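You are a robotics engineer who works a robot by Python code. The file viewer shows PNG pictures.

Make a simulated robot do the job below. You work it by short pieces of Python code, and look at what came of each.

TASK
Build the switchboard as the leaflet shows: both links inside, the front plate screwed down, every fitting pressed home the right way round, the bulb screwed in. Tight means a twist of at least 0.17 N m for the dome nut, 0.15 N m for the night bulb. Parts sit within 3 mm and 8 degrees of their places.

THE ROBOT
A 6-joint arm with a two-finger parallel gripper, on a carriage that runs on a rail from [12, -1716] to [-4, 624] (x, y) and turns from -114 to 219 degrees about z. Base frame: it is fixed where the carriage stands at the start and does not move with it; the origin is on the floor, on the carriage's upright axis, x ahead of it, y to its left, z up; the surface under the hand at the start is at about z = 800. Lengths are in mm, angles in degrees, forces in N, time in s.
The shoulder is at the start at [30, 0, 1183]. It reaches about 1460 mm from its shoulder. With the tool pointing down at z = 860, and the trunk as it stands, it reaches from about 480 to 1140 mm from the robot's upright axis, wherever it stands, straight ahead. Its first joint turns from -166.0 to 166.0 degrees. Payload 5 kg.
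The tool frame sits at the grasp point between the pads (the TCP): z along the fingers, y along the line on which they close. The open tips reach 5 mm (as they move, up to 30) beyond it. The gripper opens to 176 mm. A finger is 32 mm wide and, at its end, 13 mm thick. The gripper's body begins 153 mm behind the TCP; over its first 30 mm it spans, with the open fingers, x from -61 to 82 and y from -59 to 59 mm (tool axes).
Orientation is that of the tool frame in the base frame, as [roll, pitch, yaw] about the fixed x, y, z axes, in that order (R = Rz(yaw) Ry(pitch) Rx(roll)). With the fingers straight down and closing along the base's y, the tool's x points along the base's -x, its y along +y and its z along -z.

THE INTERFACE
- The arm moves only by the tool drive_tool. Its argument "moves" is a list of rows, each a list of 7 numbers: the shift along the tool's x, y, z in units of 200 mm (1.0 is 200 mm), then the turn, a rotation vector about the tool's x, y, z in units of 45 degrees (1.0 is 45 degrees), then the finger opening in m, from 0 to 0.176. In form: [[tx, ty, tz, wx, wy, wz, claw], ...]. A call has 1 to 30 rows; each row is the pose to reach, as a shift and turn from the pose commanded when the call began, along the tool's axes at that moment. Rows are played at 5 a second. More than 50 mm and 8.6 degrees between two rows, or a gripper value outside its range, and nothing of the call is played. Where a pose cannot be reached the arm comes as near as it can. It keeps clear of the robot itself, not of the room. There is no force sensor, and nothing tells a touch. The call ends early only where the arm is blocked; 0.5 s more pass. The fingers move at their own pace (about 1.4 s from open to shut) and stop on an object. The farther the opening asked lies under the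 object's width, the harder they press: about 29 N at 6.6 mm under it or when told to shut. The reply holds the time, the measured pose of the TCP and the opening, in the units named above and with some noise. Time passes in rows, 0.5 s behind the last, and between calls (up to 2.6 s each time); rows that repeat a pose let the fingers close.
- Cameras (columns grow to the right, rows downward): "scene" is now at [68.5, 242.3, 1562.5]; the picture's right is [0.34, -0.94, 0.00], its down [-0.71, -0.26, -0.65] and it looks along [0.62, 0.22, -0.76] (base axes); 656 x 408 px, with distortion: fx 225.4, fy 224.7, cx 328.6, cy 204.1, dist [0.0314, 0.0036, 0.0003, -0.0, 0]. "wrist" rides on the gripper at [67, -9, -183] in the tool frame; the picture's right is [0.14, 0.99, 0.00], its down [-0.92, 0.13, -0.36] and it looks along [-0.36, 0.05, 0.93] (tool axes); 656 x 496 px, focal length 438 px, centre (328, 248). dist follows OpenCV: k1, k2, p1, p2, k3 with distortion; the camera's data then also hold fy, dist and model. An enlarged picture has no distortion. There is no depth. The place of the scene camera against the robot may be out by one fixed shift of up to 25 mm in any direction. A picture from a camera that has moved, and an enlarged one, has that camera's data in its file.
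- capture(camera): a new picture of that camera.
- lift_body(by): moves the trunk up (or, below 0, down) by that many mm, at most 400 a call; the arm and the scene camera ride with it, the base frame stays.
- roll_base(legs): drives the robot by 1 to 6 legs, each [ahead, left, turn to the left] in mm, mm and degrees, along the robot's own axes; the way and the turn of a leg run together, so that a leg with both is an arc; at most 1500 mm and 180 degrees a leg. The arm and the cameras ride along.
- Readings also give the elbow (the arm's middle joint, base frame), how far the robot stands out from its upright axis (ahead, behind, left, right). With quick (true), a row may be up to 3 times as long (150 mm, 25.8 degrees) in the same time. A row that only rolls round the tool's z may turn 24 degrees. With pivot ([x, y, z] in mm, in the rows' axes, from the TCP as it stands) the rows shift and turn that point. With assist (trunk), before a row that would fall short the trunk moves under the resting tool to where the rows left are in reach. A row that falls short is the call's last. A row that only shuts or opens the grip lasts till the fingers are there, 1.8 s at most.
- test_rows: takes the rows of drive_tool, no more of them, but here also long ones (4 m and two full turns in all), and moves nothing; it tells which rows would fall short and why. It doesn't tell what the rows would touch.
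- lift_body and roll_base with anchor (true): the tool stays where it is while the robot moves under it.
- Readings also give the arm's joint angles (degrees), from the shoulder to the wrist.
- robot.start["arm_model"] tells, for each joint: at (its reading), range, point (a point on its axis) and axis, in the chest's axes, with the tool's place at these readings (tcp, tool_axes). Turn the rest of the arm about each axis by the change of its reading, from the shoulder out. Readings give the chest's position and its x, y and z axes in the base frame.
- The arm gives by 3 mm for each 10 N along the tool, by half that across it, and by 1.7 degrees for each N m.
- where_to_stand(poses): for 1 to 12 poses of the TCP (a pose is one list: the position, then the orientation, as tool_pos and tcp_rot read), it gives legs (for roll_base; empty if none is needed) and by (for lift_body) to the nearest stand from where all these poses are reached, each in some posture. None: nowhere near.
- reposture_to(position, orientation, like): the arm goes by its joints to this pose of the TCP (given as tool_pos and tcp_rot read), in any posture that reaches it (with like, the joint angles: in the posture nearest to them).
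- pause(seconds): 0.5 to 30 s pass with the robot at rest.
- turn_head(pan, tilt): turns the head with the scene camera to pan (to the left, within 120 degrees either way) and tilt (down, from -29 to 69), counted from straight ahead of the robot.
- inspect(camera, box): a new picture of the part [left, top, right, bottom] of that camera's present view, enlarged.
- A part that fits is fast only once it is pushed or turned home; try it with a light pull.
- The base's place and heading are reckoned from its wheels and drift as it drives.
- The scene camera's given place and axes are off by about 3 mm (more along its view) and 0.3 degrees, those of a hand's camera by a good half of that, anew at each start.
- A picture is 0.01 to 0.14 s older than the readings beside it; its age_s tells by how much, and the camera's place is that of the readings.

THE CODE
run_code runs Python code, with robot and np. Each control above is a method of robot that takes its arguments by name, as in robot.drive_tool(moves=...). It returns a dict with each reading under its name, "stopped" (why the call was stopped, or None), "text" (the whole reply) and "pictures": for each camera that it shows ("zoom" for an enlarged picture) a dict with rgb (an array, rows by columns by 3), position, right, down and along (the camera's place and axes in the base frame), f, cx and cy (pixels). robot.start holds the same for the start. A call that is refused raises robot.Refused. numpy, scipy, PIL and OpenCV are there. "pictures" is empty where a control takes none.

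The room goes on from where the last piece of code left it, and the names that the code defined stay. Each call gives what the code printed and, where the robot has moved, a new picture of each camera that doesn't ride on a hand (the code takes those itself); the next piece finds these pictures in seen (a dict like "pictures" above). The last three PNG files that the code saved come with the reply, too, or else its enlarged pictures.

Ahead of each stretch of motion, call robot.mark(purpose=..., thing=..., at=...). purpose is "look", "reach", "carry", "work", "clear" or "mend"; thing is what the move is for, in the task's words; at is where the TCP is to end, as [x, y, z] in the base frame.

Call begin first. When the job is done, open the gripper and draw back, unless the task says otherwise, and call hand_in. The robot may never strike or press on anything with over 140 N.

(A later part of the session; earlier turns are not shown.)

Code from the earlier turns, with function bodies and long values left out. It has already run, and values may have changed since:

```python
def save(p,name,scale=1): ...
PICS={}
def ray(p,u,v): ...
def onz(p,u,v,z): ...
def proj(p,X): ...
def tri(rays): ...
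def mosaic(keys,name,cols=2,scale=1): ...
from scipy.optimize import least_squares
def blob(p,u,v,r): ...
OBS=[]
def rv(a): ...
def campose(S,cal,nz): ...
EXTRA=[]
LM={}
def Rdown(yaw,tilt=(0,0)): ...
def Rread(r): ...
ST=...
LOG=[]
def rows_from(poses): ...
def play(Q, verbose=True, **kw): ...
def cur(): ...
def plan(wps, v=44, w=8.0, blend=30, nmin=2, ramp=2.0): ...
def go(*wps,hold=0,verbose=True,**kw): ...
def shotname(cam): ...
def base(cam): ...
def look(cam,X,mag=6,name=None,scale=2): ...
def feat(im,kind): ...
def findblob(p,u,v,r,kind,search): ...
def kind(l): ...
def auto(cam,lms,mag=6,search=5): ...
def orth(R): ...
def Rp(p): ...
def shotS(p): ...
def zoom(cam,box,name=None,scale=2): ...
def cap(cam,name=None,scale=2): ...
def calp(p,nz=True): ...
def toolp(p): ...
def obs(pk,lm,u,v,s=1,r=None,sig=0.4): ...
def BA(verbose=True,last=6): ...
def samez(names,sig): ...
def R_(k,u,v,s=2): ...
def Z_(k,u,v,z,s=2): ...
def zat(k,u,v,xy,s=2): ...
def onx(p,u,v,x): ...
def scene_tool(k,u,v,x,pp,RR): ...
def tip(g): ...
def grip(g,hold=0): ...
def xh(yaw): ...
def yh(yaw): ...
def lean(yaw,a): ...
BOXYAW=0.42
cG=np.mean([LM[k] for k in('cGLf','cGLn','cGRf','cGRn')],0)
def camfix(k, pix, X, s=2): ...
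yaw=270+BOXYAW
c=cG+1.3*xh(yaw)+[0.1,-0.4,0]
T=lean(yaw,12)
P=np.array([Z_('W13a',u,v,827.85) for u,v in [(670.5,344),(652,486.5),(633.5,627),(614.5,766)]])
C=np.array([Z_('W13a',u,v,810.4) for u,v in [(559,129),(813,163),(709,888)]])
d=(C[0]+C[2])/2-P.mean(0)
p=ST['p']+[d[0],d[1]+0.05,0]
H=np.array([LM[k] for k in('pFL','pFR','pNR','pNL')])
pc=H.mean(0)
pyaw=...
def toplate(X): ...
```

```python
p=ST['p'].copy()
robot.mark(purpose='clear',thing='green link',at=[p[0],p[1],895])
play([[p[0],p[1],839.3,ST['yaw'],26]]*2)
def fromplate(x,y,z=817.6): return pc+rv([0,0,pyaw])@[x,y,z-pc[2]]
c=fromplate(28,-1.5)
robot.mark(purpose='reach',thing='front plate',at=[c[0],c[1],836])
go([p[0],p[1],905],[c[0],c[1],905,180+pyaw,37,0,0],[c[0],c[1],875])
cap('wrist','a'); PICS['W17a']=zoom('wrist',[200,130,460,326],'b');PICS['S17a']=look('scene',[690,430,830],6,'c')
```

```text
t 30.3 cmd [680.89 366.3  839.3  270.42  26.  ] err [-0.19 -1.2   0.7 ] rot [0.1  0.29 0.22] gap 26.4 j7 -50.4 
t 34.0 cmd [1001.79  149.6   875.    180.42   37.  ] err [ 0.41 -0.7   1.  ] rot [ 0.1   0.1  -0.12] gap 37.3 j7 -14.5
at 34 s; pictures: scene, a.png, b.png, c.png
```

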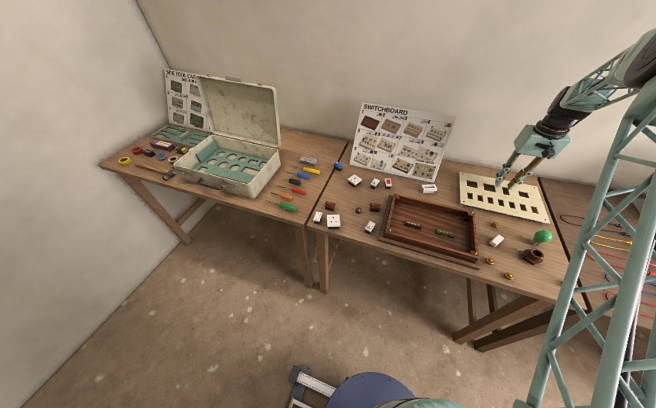

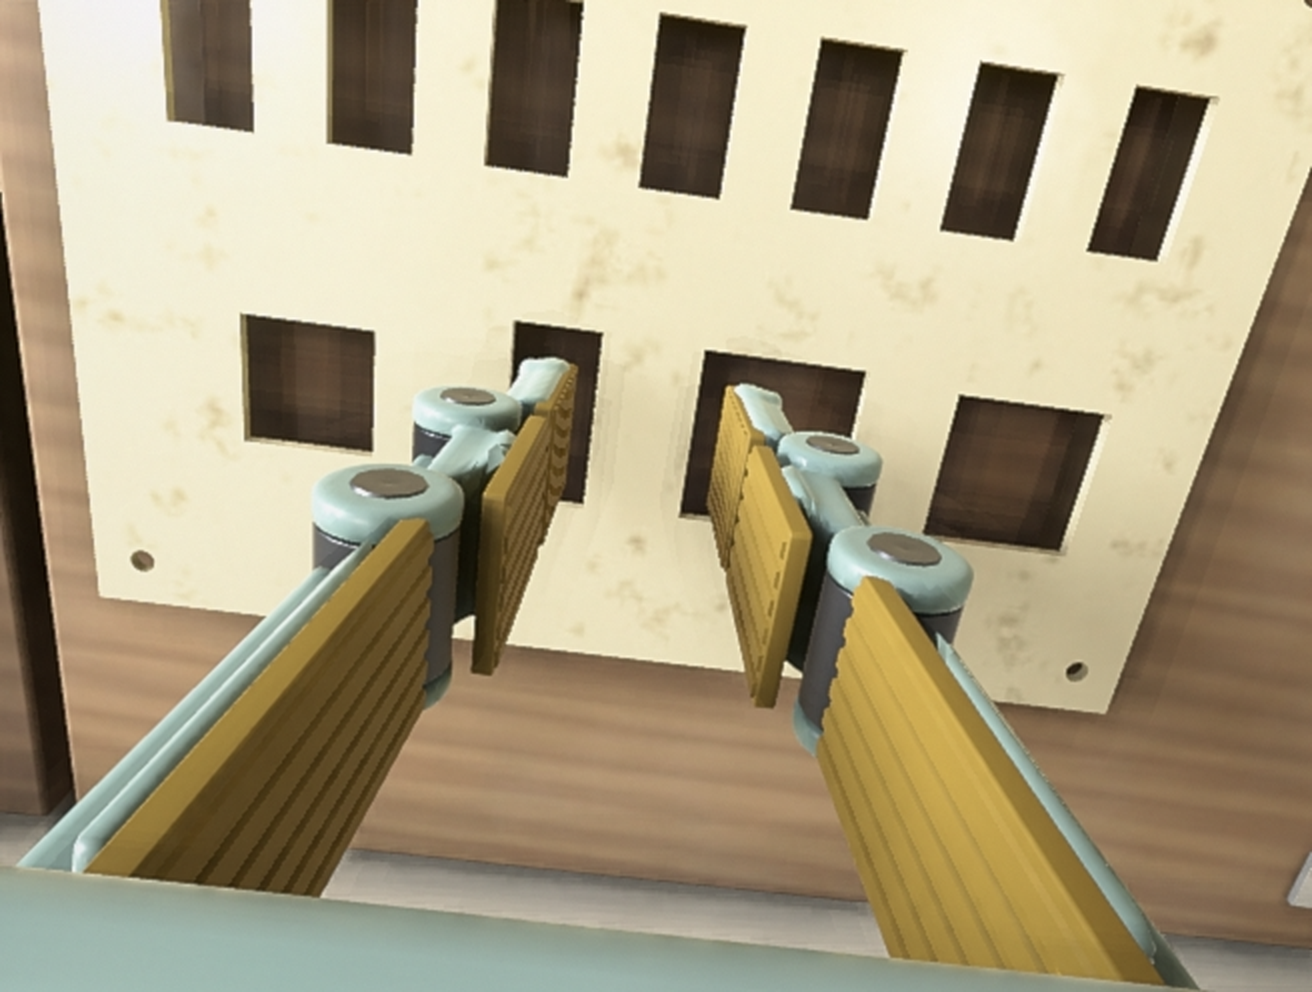

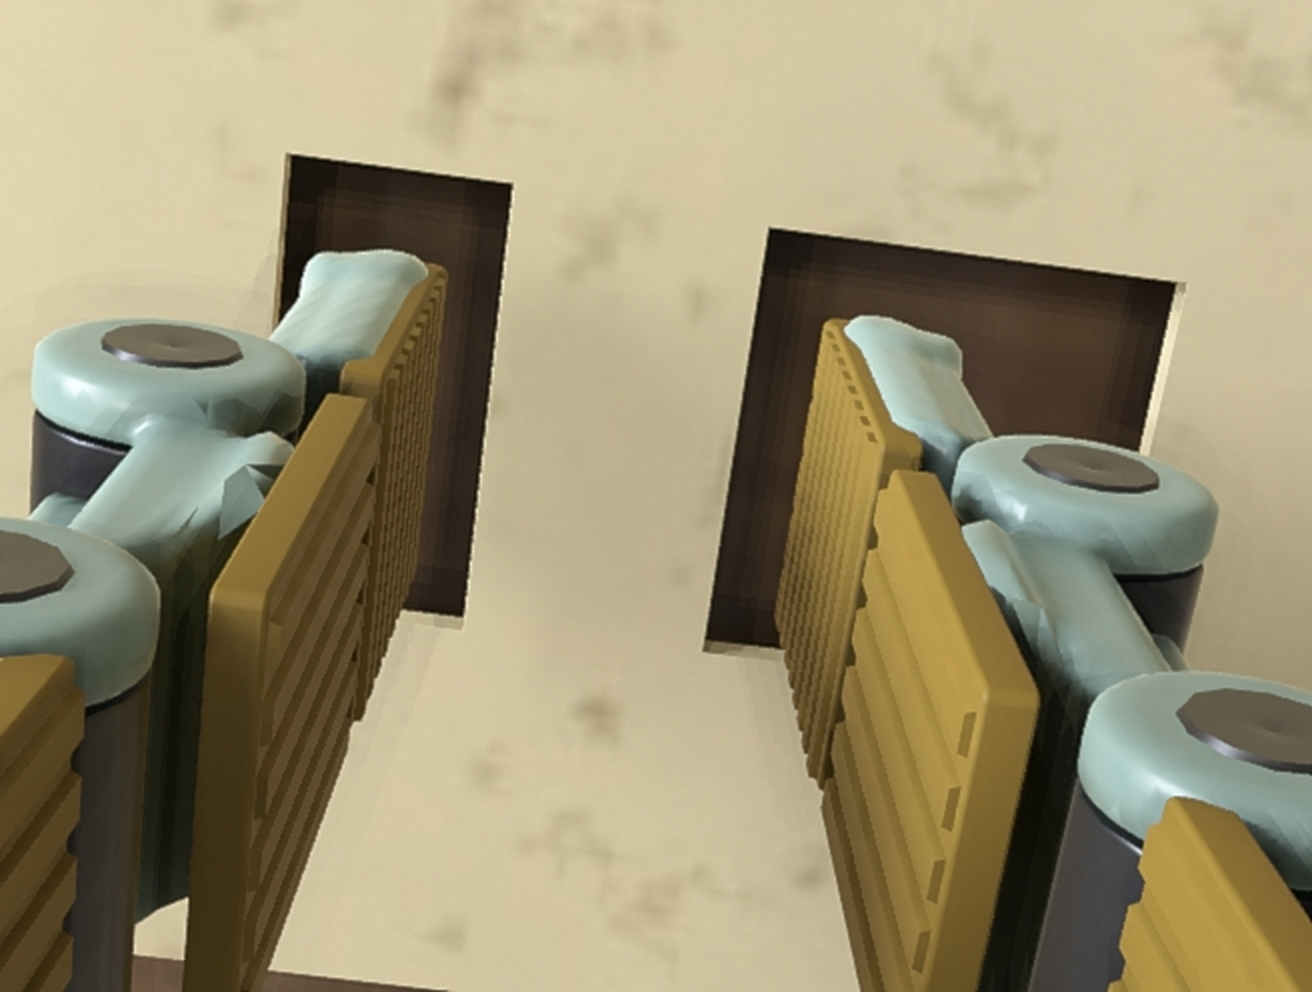

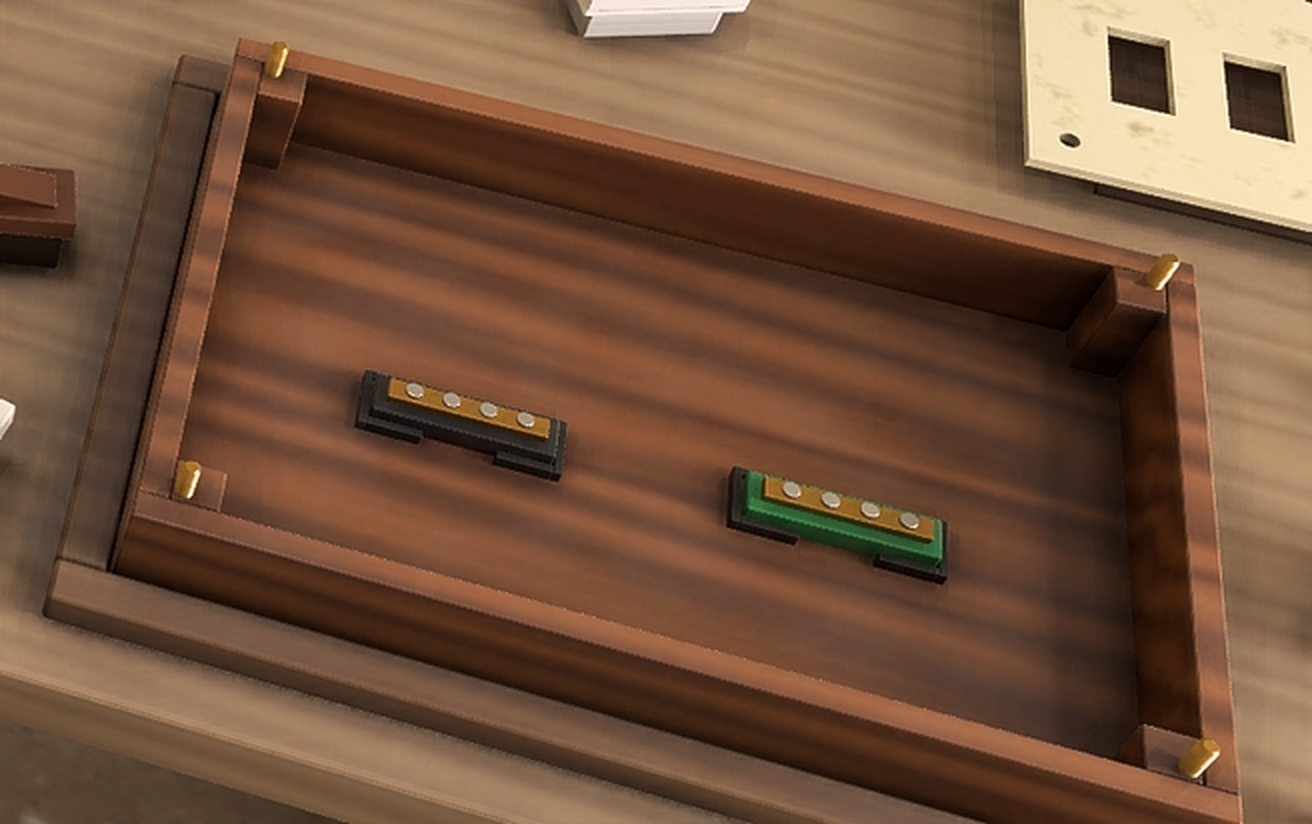

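```python
PICS['W17b']=look('wrist',LM['pFR'],6);PICS['W17c']=look('wrist',LM['pFL'],6);PICS['W17d']=look('wrist',fromplate(35,-96),4.5);PICS['W17e']=look('wrist',fromplate(35,108),4.5)
mosaic(['W17b','W17c','W17d','W17e'],'a')
PICS['W17f']=zoom('wrist',[300,0,560,196],'b')
mosaic(['W12b','W13b'],'c')
```

```text
at 34 s; pictures: a.png, b.png, c.png
```

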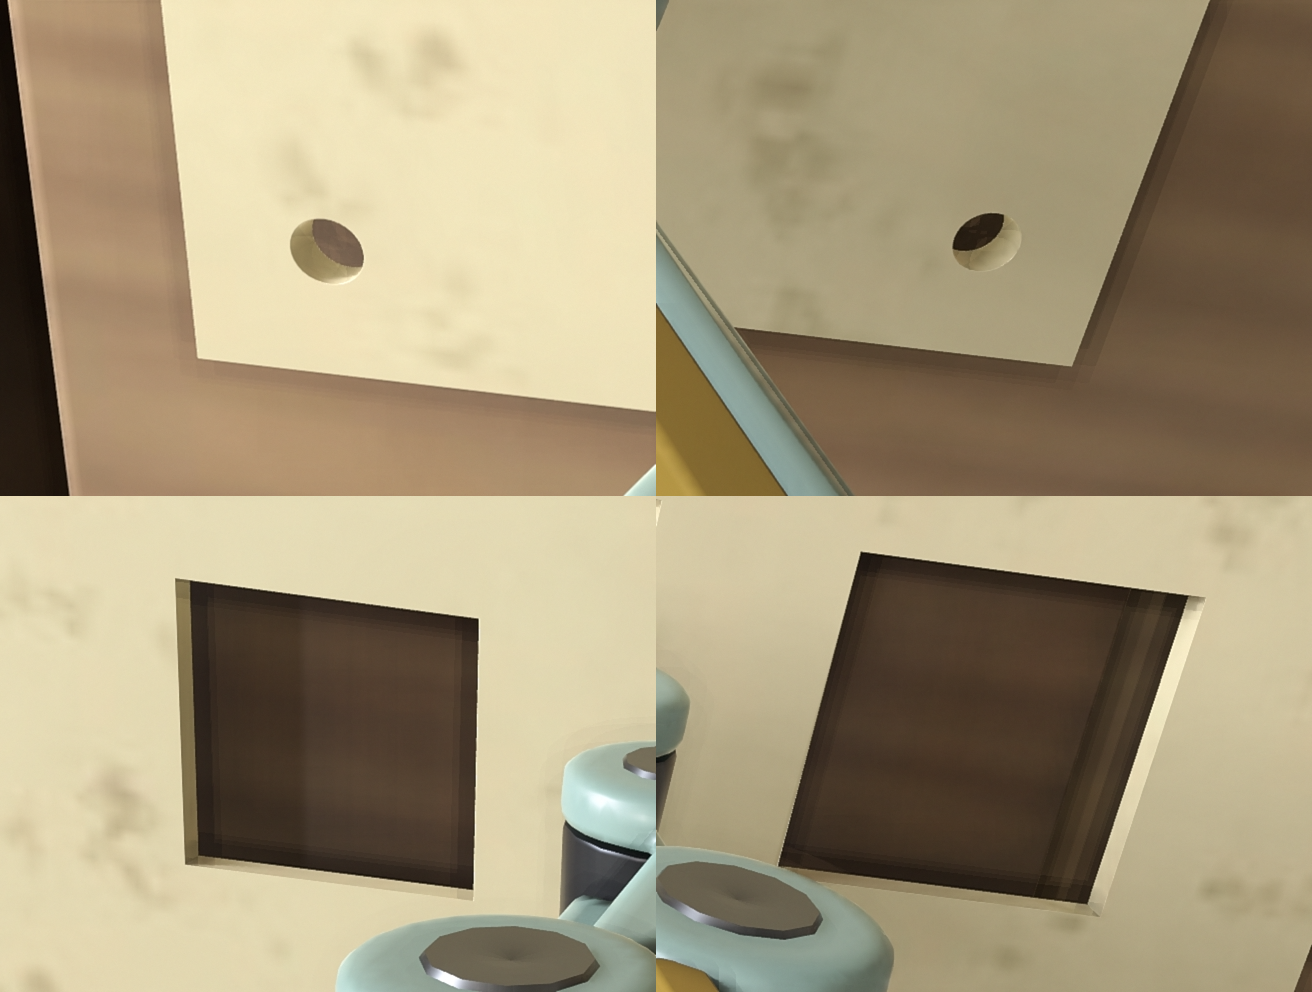

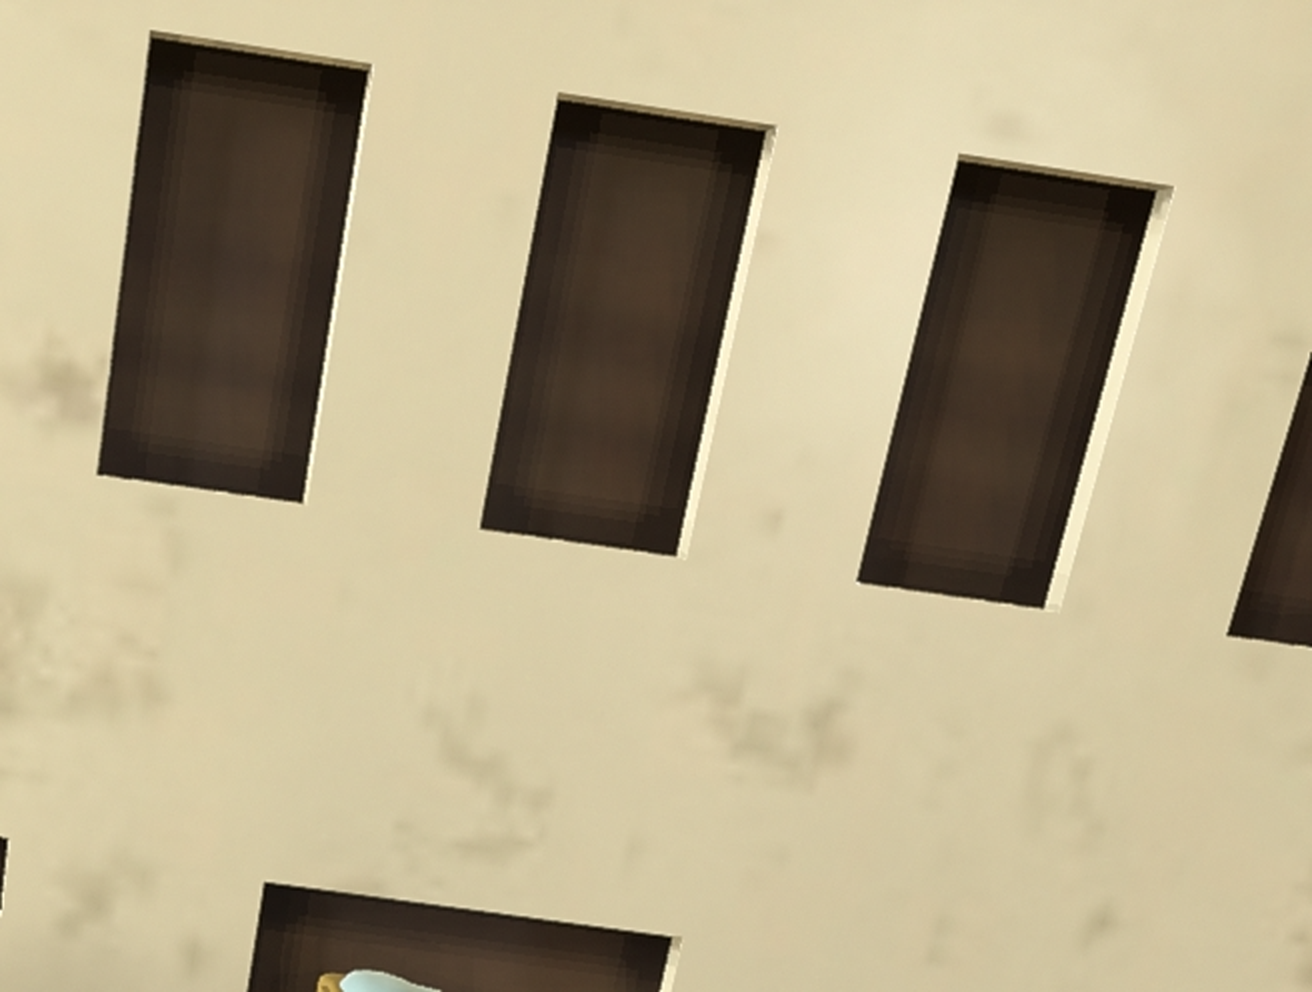

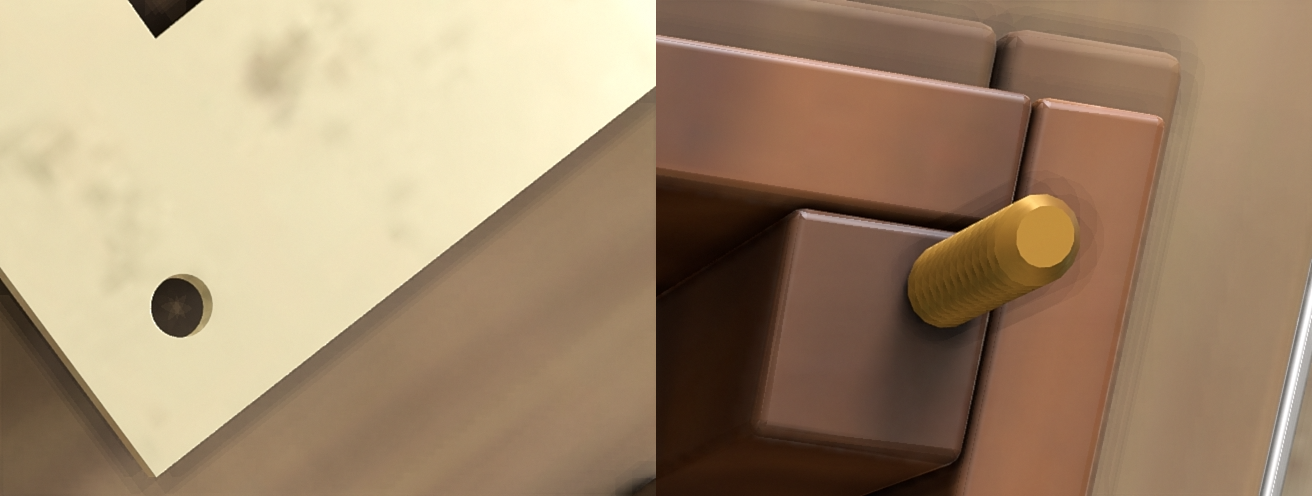

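```python
obs('W17b','pFR',327,251.5,sig=0.7);obs('W17c','pFL',331,242,sig=0.7);obs('W12b','pNL',182,305.5,sig=0.6);obs('W4c','sFL',379,399,sig=0.8)
PICS['W11a']['shot']=PICS['W12b']['shot']
for i,(u,v) in enumerate([(621.5,765.5),(639.5,627.5),(658.5,487),(677.5,344)]): obs('W11a','gr%d'%i,u,v,s=2,sig=0.6)
for k,a in dict(cBRf=(563,138),cBRn=(816,171),cBLn=(714,894)).items(): obs('W7a',k,*a,s=2,sig=1.2)
for k,a in dict(cBLf=(464,302),cBLn=(444,400),cBRf=(865,407),cBRn=(854,508)).items(): obs('S2c',k,*a,s=2,sig=1.2)
OBS[:]=[o for o in OBS if not(o[0]=='S1' and o[1][0]=='c')]
WP={'w4':('W17d',[(175,578-496),(479,619-496),(473,901-496),(185,864-496)],'S0c',[(1032,390),(940,370),(944,315),(1036,332)]),
    'w1':('W17e',[(861-656,552-496),(1205-656,597-496),(1104-656,917-496),None],'S0c',[(545,290),(441,267),(458,206),(561,226)])}
for w,(k,a,k2,b) in WP.items():
    for i in range(4):
        if a[i]: obs(k,'P'+w+str(i),*a[i],sig=0.7); obs(k2,'P'+w+str(i),*b[i],s=2,sig=0.8)
for i,(a,b) in enumerate(zip([(150,30),(373,64),(309,503),(97,474)],[(751,470),(696,457),(708,393),(762,403)])):
    obs('W17f','Ps4%d'%i,*a,s=2,sig=0.6);obs('S0c','Ps4%d'%i,*b,s=2,sig=0.8)
EXTRA[1]=lambda L: samez([k for k in L if k[0]=='P' or k in('pFL','pFR','pNL','pNR')],0.15)(L)
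sd=BA(last=12)
for k in sd:
    if k[0] in 'pPc' or k[:2] in('sF','sN','gr'): print(k,LM[k],sd[k])
```

```text
rms 0.4051393014226848
wrist [ 3.73  1.58  1.05  0.12 -0.14  0.12] +- [0.31 0.35 0.5  0.08 0.08 0.05]
scene [11.17 14.22 -3.9   0.21  0.09  0.16] +- [0.97 1.18 1.08 0.06 0.05 0.05]
b0 [ 0.36 -0.09  0.01] +- [0.76 0.89 0.05]
fing [15.8   0.29  4.78 28.87] +- [0.07 0.09 0.43 0.52]
S0 [ 0.05  0.01 -0.06  0.    0.   -0.  ]
W0 [-1.07 -0.13  1.72 -0.02  0.03  0.02]
S1 [ 0.02  0.04  0.    0.   -0.    0.  ]
W1 [ 0.01  0.14 -0.25 -0.04  0.05  0.04]
S2 [-0.07 -0.05  0.06 -0.   -0.   -0.  ]
W2 [-0.08 -0.36  0.11 -0.    0.01  0.01]
W4 [-0.04 -0.06 -0.02 -0.01  0.    0.  ]
W7 [-0.05  0.22 -0.01  0.03  0.01 -0.  ]
W12 [ 0.06  0.1   0.12  0.01 -0.01 -0.02]
W17 [ 0.17 -0.04 -0.06  0.01 -0.02 -0.03]
Ps40 [903.71 139.27 817.82] [0.4  0.35 0.69]
Ps41 [903.53 160.93 817.83] [0.4  0.33 0.69]
Ps42 [943.9  161.62 817.82] [0.39 0.33 0.69]
Ps43 [944.22 139.68 817.84] [0.4  0.35 0.69]
Pw10 [985.65 236.15 817.84] [0.4  0.33 0.69]
Pw11 [985.12 280.53 817.84] [0.41 0.37 0.69]
Pw12 [1029.82  281.73  817.83] [0.45 0.38 0.69]
Pw40 [991.36  36.66 817.81] [0.45 0.47 0.69]
Pw41 [991.1   73.42 817.81] [0.44 0.41 0.69]
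Pw42 [1027.87   73.68  817.81] [0.47 0.42 0.69]
Pw43 [1028.12   36.93  817.84] [0.49 0.48 0.69]
cBLf [690.31 521.85 810.65] [0.32 0.3  0.69]
cBLn [667.98 521.65 810.65] [0.31 0.34 0.7 ]
cBRf [690.83 455.54 810.66] [0.3  0.29 0.7 ]
cBRn [668.45 455.27 810.67] [0.3  0.29 0.7 ]
cGLf [691.04 402.09 810.66] [0.38 0.37 0.71]
cGLn [668.78 402.07 810.66] [0.37 0.37 0.71]
cGRf [691.64 335.88 810.66] [0.39 0.38 0.71]
cGRn [668.97 336.01 810.66] [0.39 0.39 0.71]
gr0 [856.86 375.03 811.47] [0.26 0.25 0.68]
gr1 [865.28 366.51 811.56] [0.26 0.25 0.68]
gr2 [873.65 357.98 811.57] [0.27 0.25 0.69]
gr3 [882.04 349.46 811.62] [0.27 0.25 0.69]
pFL [1068.28  297.23  817.82] [0.49 0.4  0.68]
pFR [1071.21    5.52  817.79] [0.57 0.55 0.69]
pNL [876.66 295.95 817.78] [0.28 0.28 0.68]
pNR [879.09   4.19 817.82] [0.68 0.56 0.69]
sFL [786.5  575.52 855.39] [0.25 0.32 0.66]
sFR [788.84 283.39 855.35] [0.49 0.36 0.75]
sNL [594.74 574.17 855.38] [0.33 0.39 0.74]
sNR [596.62 282.13 855.37] [0.33 0.38 0.74]
at 34 s; pictures: none, as the robot has not moved
```

```python
def fit2d(A,B):
    A=np.array(A,float)[:,:2];B=np.array(B,float)[:,:2];a=A-A.mean(0);b=B-B.mean(0)
    th=np.arctan2((a[:,0]*b[:,1]-a[:,1]*b[:,0]).sum(),(a*b).sum()); R=np.array([[np.cos(th),-np.sin(th)],[np.sin(th),np.cos(th)]])
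    t=B.mean(0)-R@A.mean(0); return t,np.degrees(th),np.abs(A@R.T+t-B).max()
HOLES=np.array([[96,146],[96,-146],[-96,-146],[-96,146.]])
t,pyaw,e=fit2d(HOLES,[LM[k] for k in('pFL','pFR','pNR','pNL')]); pc=np.array([*t,817.8]); print('plate',pc,pyaw,e)
for k in sorted(LM):
    if k[0]=='P': print(k,toplate(LM[k]))
print('w3',toplate([Z_('W17a',u,v,817.8) for u,v in [(285,152),(513,184),(462,629)]]))
print('w2',toplate([Z_('W17a',u,v,817.8) for u,v in [(769,228),(1186,283),(703,652)]]))
print('s3',toplate([Z_('W17f',u,v,817.8) for u,v in [(558,93),(777,125),(687,558),(481,528)]]))
print('s2',toplate([Z_('W17f',u,v,817.8) for u,v in [(959,154),(1174,186),(1059,612),(857,581)]]))
print('corner',toplate([Z_('W17b',198,358,817.8,1),Z_('W17c',1072-656,366,817.8,1)]),'hole dia',np.linalg.norm(Z_('W12b',151,305,817.8,1)-Z_('W12b',213,305,817.8,1)))
print('thick',zat('W17d',190,581-496,Z_('W17d',175,578-496,817.8,1),1), zat('W17d',199,855-496,Z_('W17d',185,864-496,817.8,1),1))
print('box0',fit2d(HOLES,[LM[k] for k in('sFL','sFR','sNR','sNL')]))
print('sNR now',Z_('W13b',1045-656,236,855.37,1))
print('links',np.array([Z_('S17a',u,v,819.5) for u,v in [(414,390),(451,400),(488,409.5),(525,419),(791,489),(830,499.5),(869.5,510),(909,520.5)]]))
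print('green',[Z_('W15a',u,v,819.5+1.5) for u,v in [(671,344),(615.5,767)]])
print('studs S17',np.array([Z_('S17a',u,v,855.37) for u,v in [(281,46.5),(1171,259.5),(1211,745),(193,466.5)]]))
print('studs S1',np.array([Z_('S1b',u,v,855.37) for u,v in [(358,127),(1030,288),(1058,657),(290,444)]]))
```

```text
plate [973.81 150.72 817.8 ] 0.48463270263112024 0.29648168372915507
Ps40 [-70.2  -10.85]
Ps41 [-70.19  10.81]
Ps42 [-29.82  11.15]
Ps43 [-29.68 -10.79]
Pw10 [12.56 85.32]
Pw11 [ 12.41 129.71]
Pw12 [ 57.12 130.53]
Pw40 [  16.58 -114.2 ]
Pw41 [ 16.64 -77.44]
Pw42 [ 53.4 -77.5]
Pw43 [  53.34 -114.25]
w3 [[  8.48 -40.41]
 [  8.61 -15.63]
 [ 61.16 -15.7 ]]
w2 [[ 9.63 12.63]
 [ 9.5  59.09]
 [60.25 12.66]]
s3 [[-70.13  28.95]
 [-70.25  50.57]
 [-29.73  50.85]
 [-29.78  29.13]]
s2 [[-70.14  68.74]
 [-70.21  90.34]
 [-29.65  90.55]
 [-29.85  68.87]]
corner [[ 110.21 -160.03]
 [ 109.64  159.65]] hole dia 7.215047659827204
thick (np.float64(814.6921040600314), np.float64(0.9334399872343236)) (np.float64(813.7580181805489), np.float64(0.06188789415617928))
box0 (array([691.68, 428.8 ]), np.float64(0.4071676211737874), np.float64(0.13786343490073705))
sNR now [596.86 281.16 855.37]
links [[679.52 505.9  819.5 ]
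 [679.51 493.78 819.5 ]
 [679.71 481.76 819.5 ]
 [679.91 469.8  819.5 ]
 [680.61 385.78 819.5 ]
 [680.61 373.75 819.5 ]
 [680.67 361.64 819.5 ]
 [680.73 349.6  819.5 ]]
green [array([681.01, 349.74, 821.  ]), array([680.7 , 385.65, 821.  ])]
studs S17 [[787.25 574.55 855.37]
 [789.37 282.44 855.37]
 [598.19 280.36 855.37]
 [595.6  572.63 855.37]]
studs S1 [[786.83 575.43 855.37]
 [788.83 283.61 855.37]
 [596.55 282.22 855.37]
 [595.31 574.01 855.37]]
at 34 s; pictures: none, as the robot has not moved
```

```python
c=fromplate(28.5,-1.5)
go([c[0],c[1],837,180+pyaw,36],v=20)
r=grip(20.5)
PICS['W19a']=zoom('wrist',[200,130,460,326],'a')
assert 25<r['finger_gap']<30
BOX=np.array([692.15,427.75,847.0]); BOXYAW=0.45
def frombox(x,y,z=847.0): return np.array([BOX[0],BOX[1],0])+rv([0,0,BOXYAW])@[x,y,z]
t=frombox(28.5,-1.5)
robot.mark(purpose='carry',thing='front plate',at=[t[0],t[1],866])
go([c[0],c[1],870],[c[0]-4,c[1]+3,945],[t[0],t[1],945,180+BOXYAW],[t[0],t[1],890],v=34,blend=25,ramp=3)
cap('wrist','b');PICS['S20a']=look('scene',[690,430,850],5.5,'c')
```

```text
t 35.4 cmd [1002.32  149.46  837.    180.48   36.  ] err [ 1.48 -0.06  0.7 ] rot [-0.3   0.1  -0.18] gap 35.6 j7 -14.1 
t 36.8 cmd [1002.32  149.46  837.    180.48   20.5 ] err [ 1.38 -0.16  0.6 ] rot [-0.4  -0.1  -0.18] gap 28.0 j7 -14.2 
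t 41.1 cmd [720.66 426.47 890.   180.45  20.5 ] err [ 0.84 -1.27  1.3 ] rot [-0.4  -0.1  -0.15] gap 28.0 j7 3.1
at 41 s; pictures: scene, a.png, b.png, c.png
```

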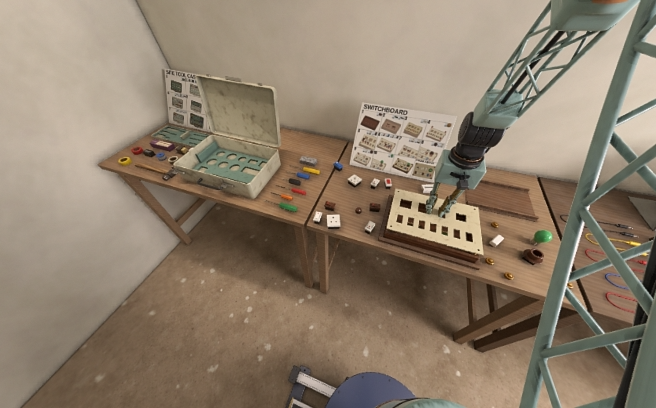

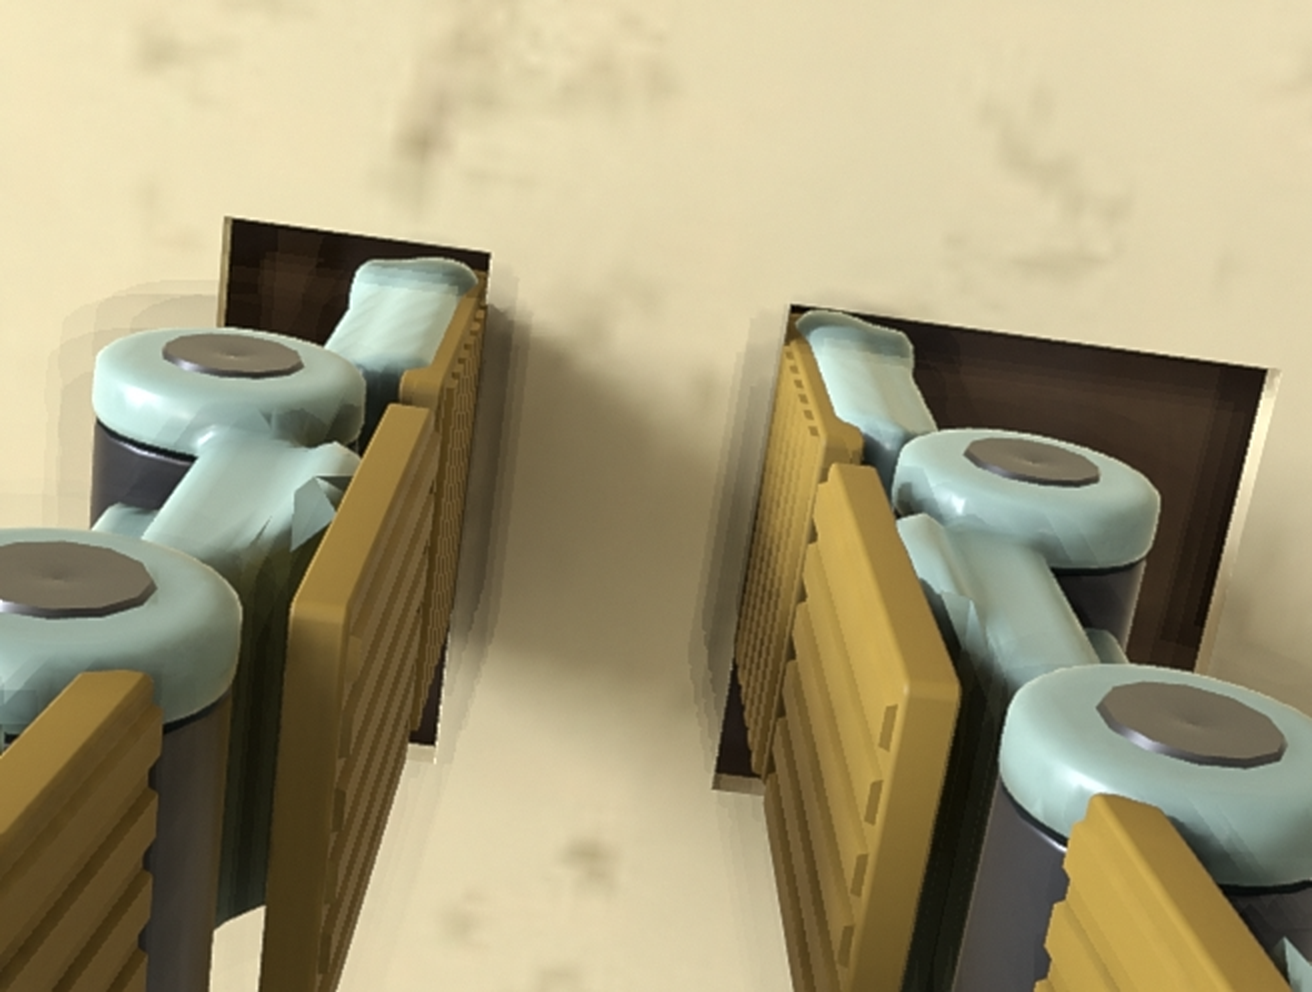

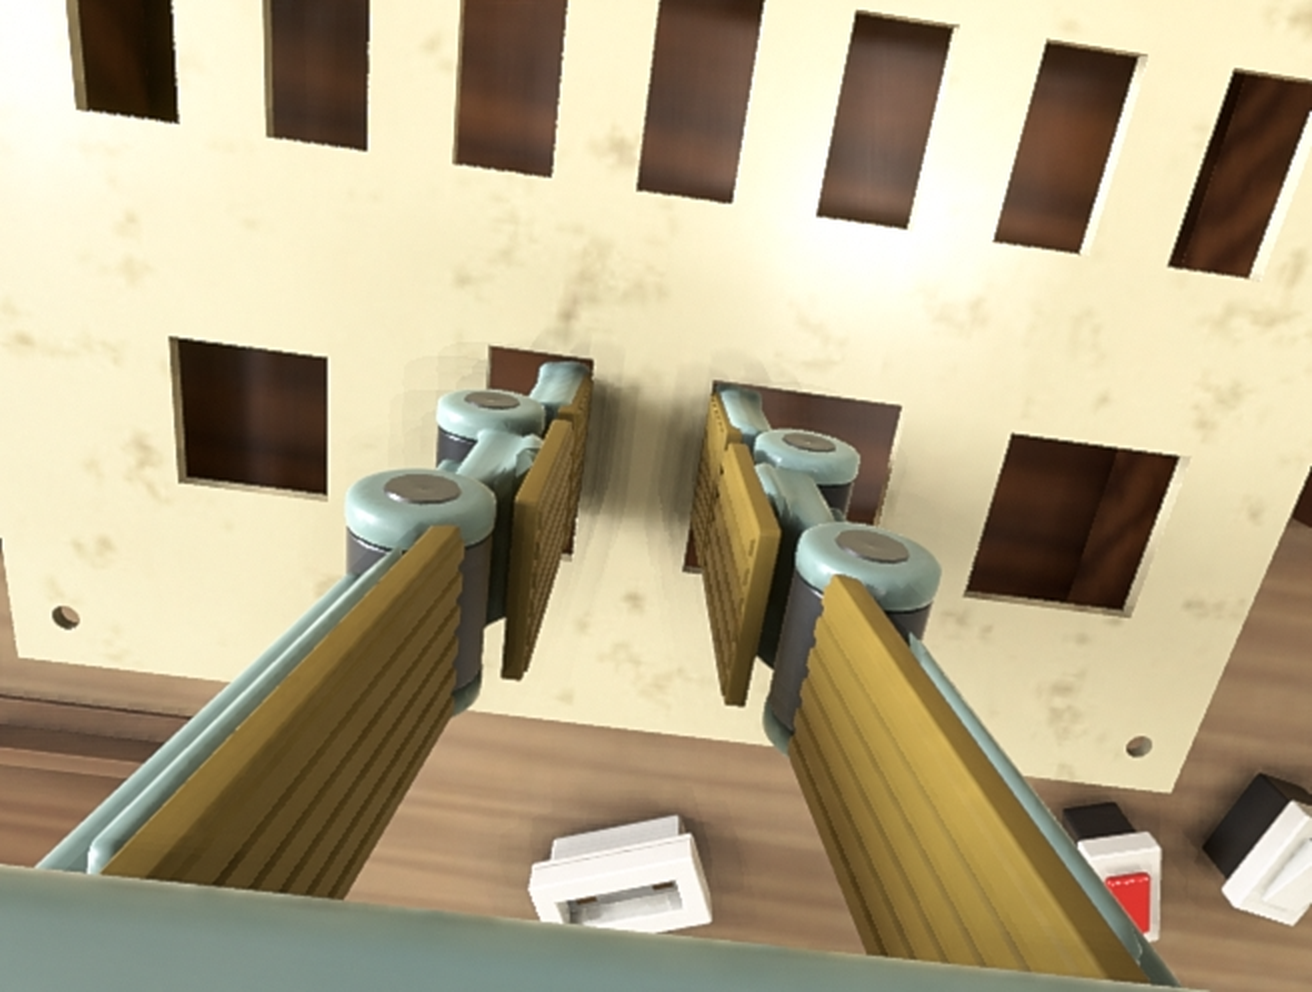

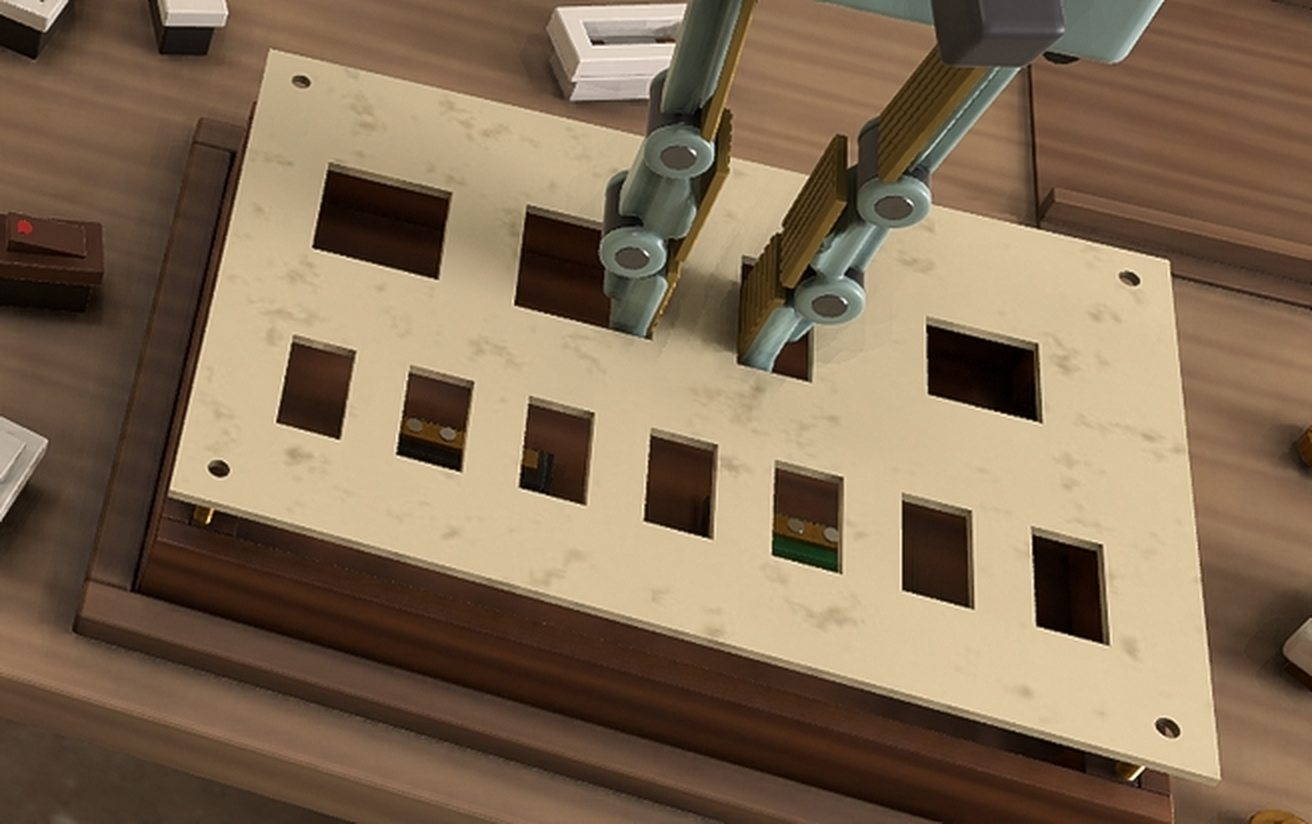

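```python
t=ST['p']; 
def onplate(x,y,z=870.8): return frombox(x,y,z)
PICS['W20b']=look('wrist',onplate(96,-146),6);PICS['W20c']=look('wrist',onplate(96,146),6);PICS['W20d']=look('wrist',onplate(35,-96),4);PICS['W20e']=look('wrist',onplate(35,108),4)
mosaic(['W20b','W20c','W20d','W20e'],'a')
PICS['W20f']=zoom('wrist',[200,0,560,272],'b')
for k,(x,y) in zip('bcde',HOLES): PICS['S20'+k]=look('scene',onplate(x,y,862),20)
mosaic(['S20b','S20c','S20e','S20d'],'c')
```

```text
at 41 s; pictures: a.png, b.png, c.png
```

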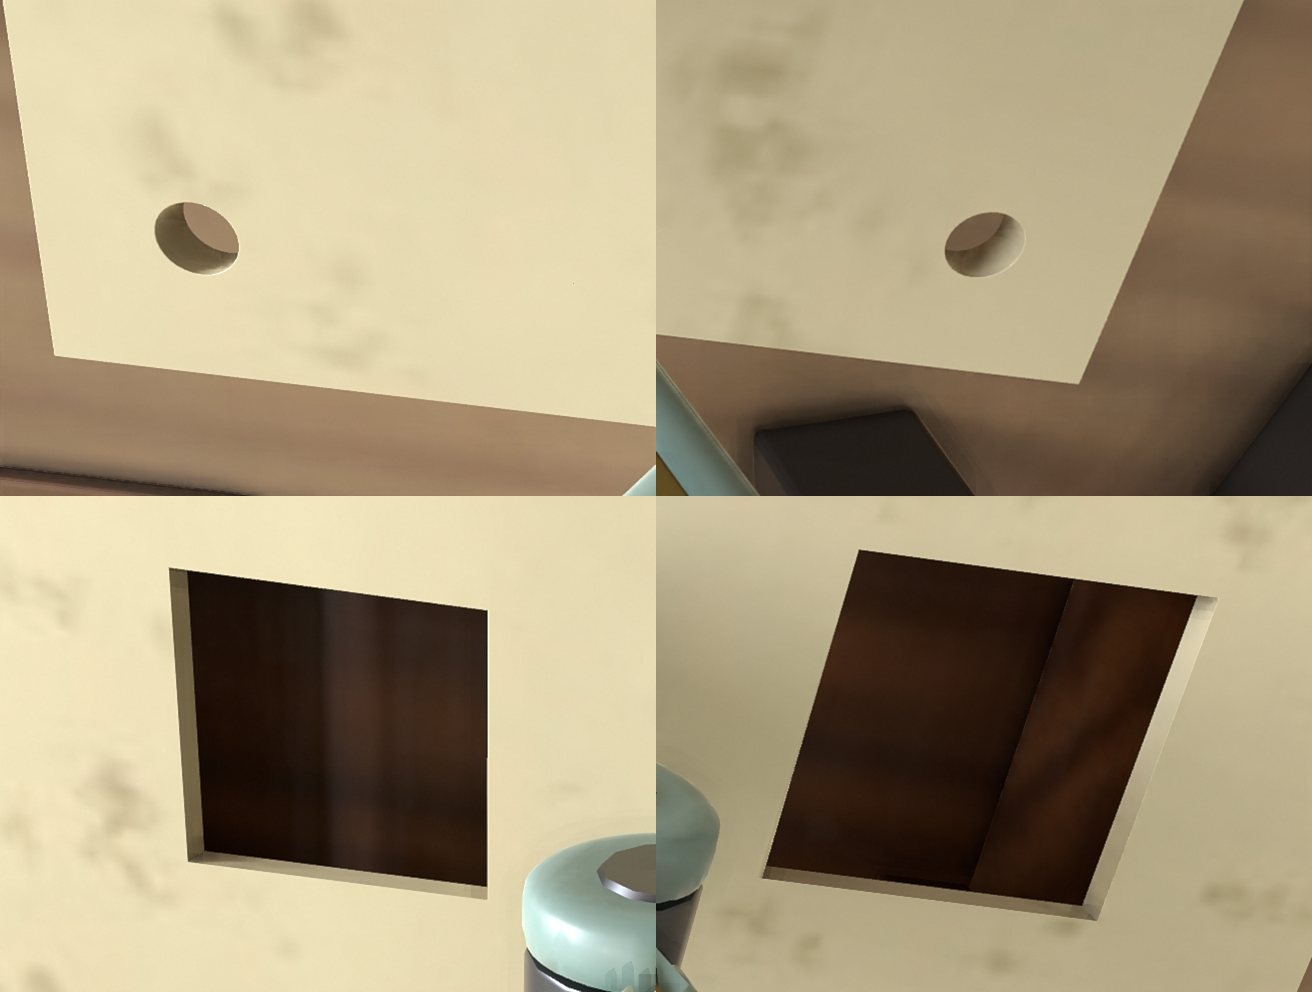

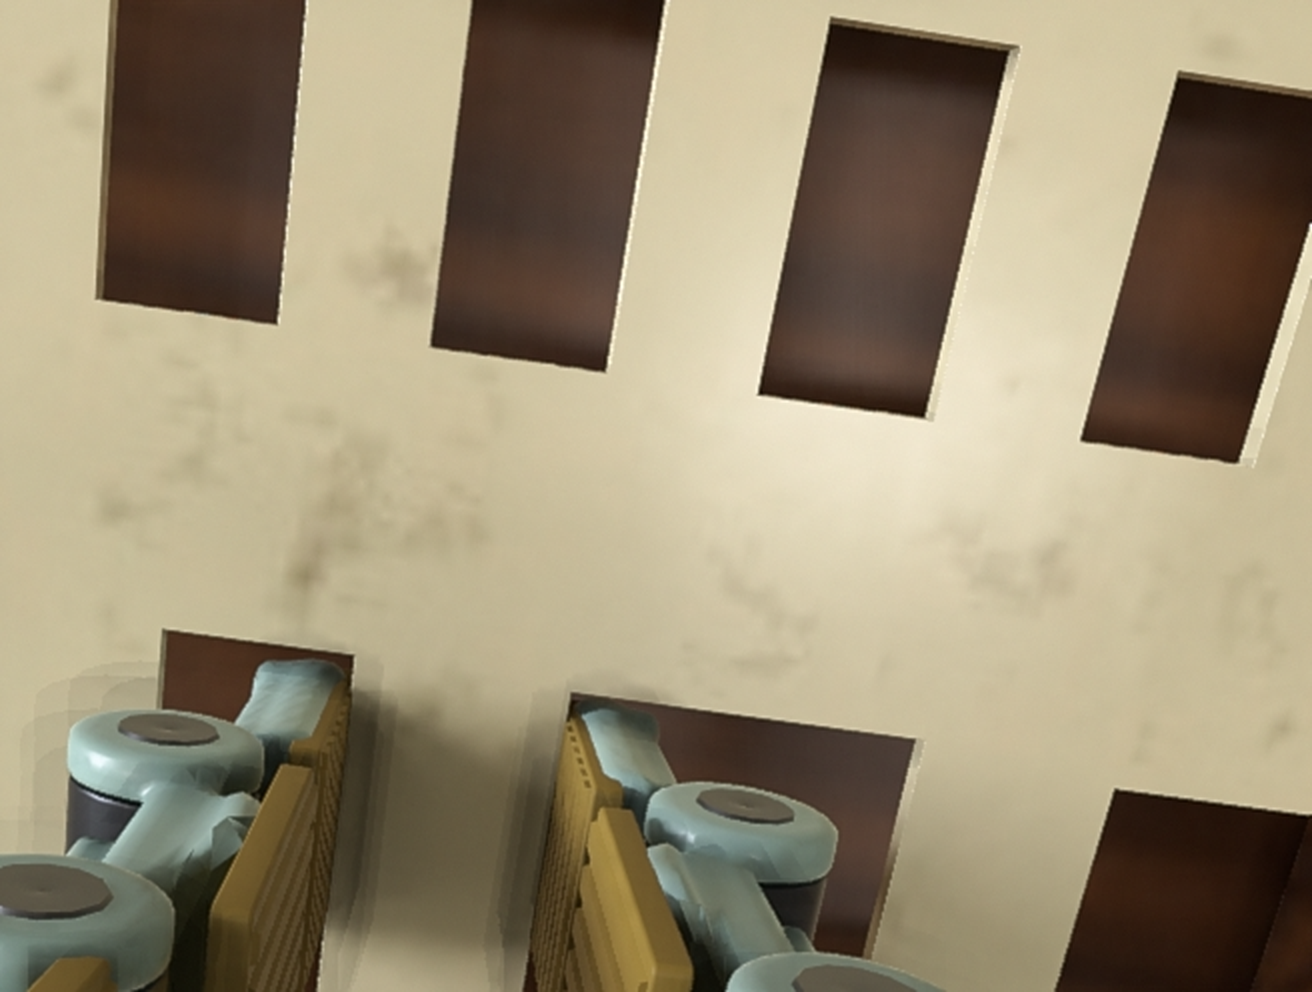

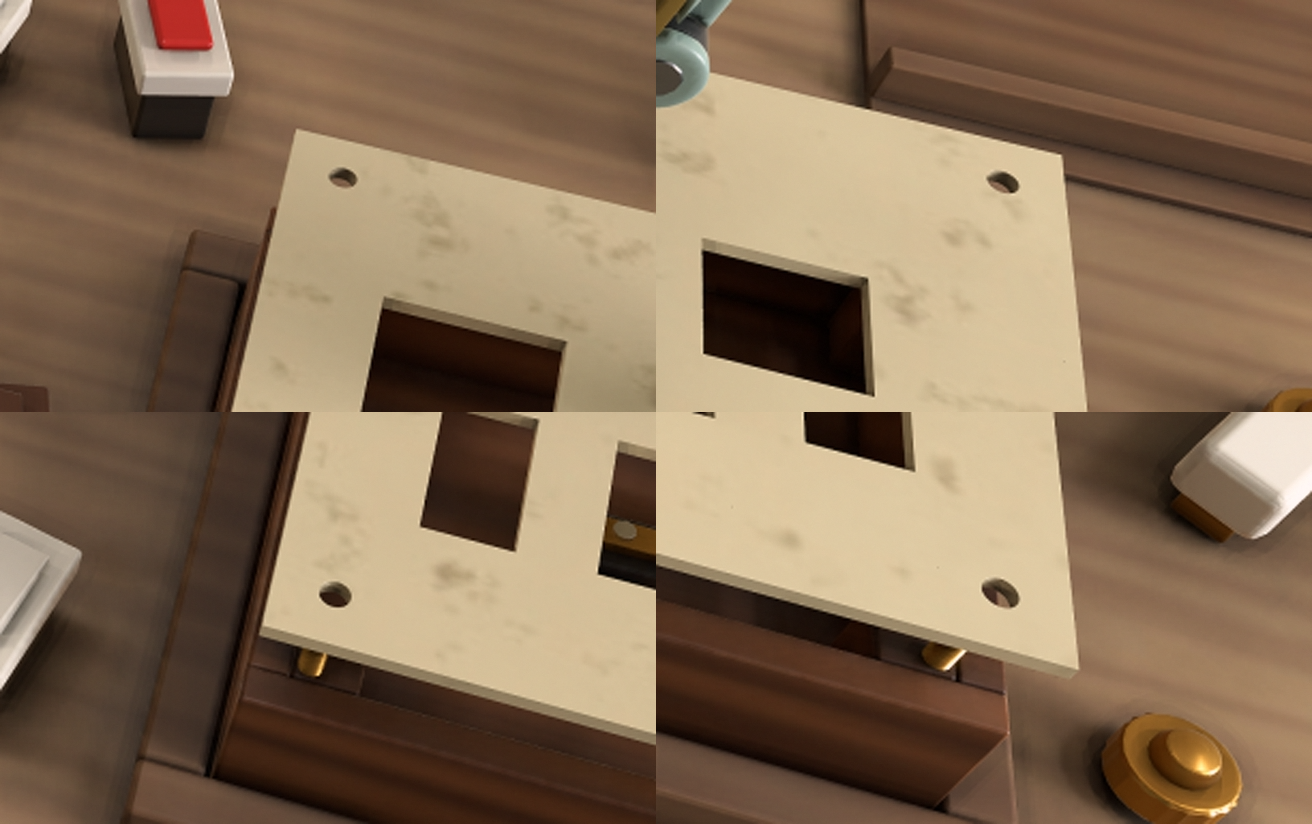

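```python
def fitpose(obsl,x0,free=(0,1,2,3,4,5),prior=None):
    # obsl: (pic,u,v,model xyz); pose x,y,z,rx,ry,yaw
    qs={}
    for k,u,v,X in obsl:
        kk=k if isinstance(k,str) else id(k)
        if kk not in qs: qs[kk]=calp(PICS[k] if isinstance(k,str) else k)
    def f(a):
        x=np.array(x0,float);x[list(free)]=a;R=rv([x[3],x[4],0])@rv([0,0,x[5]]);e=[]
        for k,u,v,X in obsl:
            q=qs[k if isinstance(k,str) else id(k)];W=x[:3]+R@np.array(X,float)
            e+=list((proj(q,W)[0]-[u,v])*((W-q['position'])@q['along'])/q['f'])
        return np.array(e)
    r=least_squares(f,np.array(x0,float)[list(free)]);x=np.array(x0,float);x[list(free)]=r.x
    return x,np.abs(r.fun).max()
Wo=[('W20b',197,238.5,(96,-146,0)),('W20b',54,356,(110,-160,0)),('W20c',985-656,244.5,(96,146,0)),('W20c',1079-656,384,(110,160,0)),
 ('W20d',169,568-496,(16.6,-114.4,0)),('W20d',488,610-496,(16.6,-77.6,0)),('W20d',487,899-496,(53.4,-77.6,0)),('W20d',188,861-496,(53.4,-114.4,0)),
 ('W20e',859-656,550-496,(12.6,85.6,0)),('W20e',1217-656,598-496,(12.6,130.4,0)),('W20e',1098-656,920-496,(57.4,130.4,0)),('W20e',762-656,878-496,(57.4,85.6,0)),
 ('W20f',415,8,(-70.3,29.15,0)),('W20f',510,22.5,(-70.3,50.85,0)),('W20f',378.5,197.5,(-29.7,29.15,0)),('W20f',215,173.5,(-29.7,-10.85,0)),('W20f',139.5,162,(-29.7,-29.15,0)),('W20f',540,220.5,(-29.7,69.15,0))]
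print('wrist',fitpose(Wo,[692,428,871,0,0,0.45]))
So=[('S20b',342.5,177.5,(96,146,0)),('S20b',296,129,(110,160,0)),('S20c',1003-656,182,(96,-146,0)),('S20c',1062-656,155,(110,-160,0)),('S20e',335,594.5-412,(-96,146,0)),('S20e',262,626-412,(-110,160,0)),('S20d',1000.5-656,593-412,(-96,-146,0)),('S20d',1079-656,669-412,(-110,-160,0))]
print('scene',fitpose(So,[692,428,871,0,0,0.45]),fitpose(So,[692,428,870.6,0,0,0.45],(0,1,5)))
print('both',fitpose(Wo+So,[692,428,871,0,0,0.45]))
Lo=[('S17a',u/2,v/2,(-12,y,0)) for (u,v),y in zip([(414,390),(451,400),(488,409.5),(525,419),(791,489),(830,499.5),(869.5,510),(909,520.5)],[78,66,54,42,-42,-54,-66,-78])]
print('box by links',fitpose(Lo,[692,428,819.5,0,0,0.45],(0,1,5)))
print('box by studs',fitpose([('S17a',u/2,v/2,(*h,0)) for (u,v),h in zip([(281,46.5),(1171,259.5),(1211,745),(193,466.5)],HOLES)],[692,428,855.4,0,0,0.45],(0,1,5)))
```

```text
wrist (array([691.77, 427.73, 870.12,   0.25,  -0.05,   0.47]), np.float64(0.19907098555442135))
scene (array([692.11, 427.85, 871.19,  -0.02,   0.11,   0.38]), np.float64(0.16865076050305514)) (array([692.61, 427.66, 870.6 ,   0.  ,   0.  ,   0.39]), np.float64(0.247061096441811))
both (array([691.85, 427.77, 870.84,   0.13,   0.2 ,   0.46]), np.float64(0.5751930310108059))
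box by links (array([692.15, 427.84, 819.5 ,   0.  ,   0.  ,   0.45]), np.float64(0.16292065757571766))
box by studs (array([692.59, 427.49, 855.4 ,   0.  ,   0.  ,   0.51]), np.float64(0.36671559508852786))
at 41 s; pictures: none, as the robot has not moved
```

```python
p=ST['p']+[0.3,-0.1,0]
go([p[0],p[1],884],[p[0],p[1],873],v=6,blend=2)
if LOG[-1]['e'][2]<3:
    go([p[0],p[1],863.5],v=5)
PICS['S22a']=look('scene',[690,430,850],5.5,'c'); cap('wrist','b')
```

```text
t 42.3 cmd [720.96 426.37 873.   180.45  20.5 ] err [0.94 1.13 0.7 ] rot [-0.4  -0.1  -0.15] gap 28.0 j7 3.2 
t 43.1 cmd [720.96 426.37 863.5  180.45  20.5 ] err [ 0.74 -0.07  3.4 ] rot [-0.3  -0.   -0.05] gap 28.0 j7 3.1
at 43 s; pictures: scene, c.png, b.png
```

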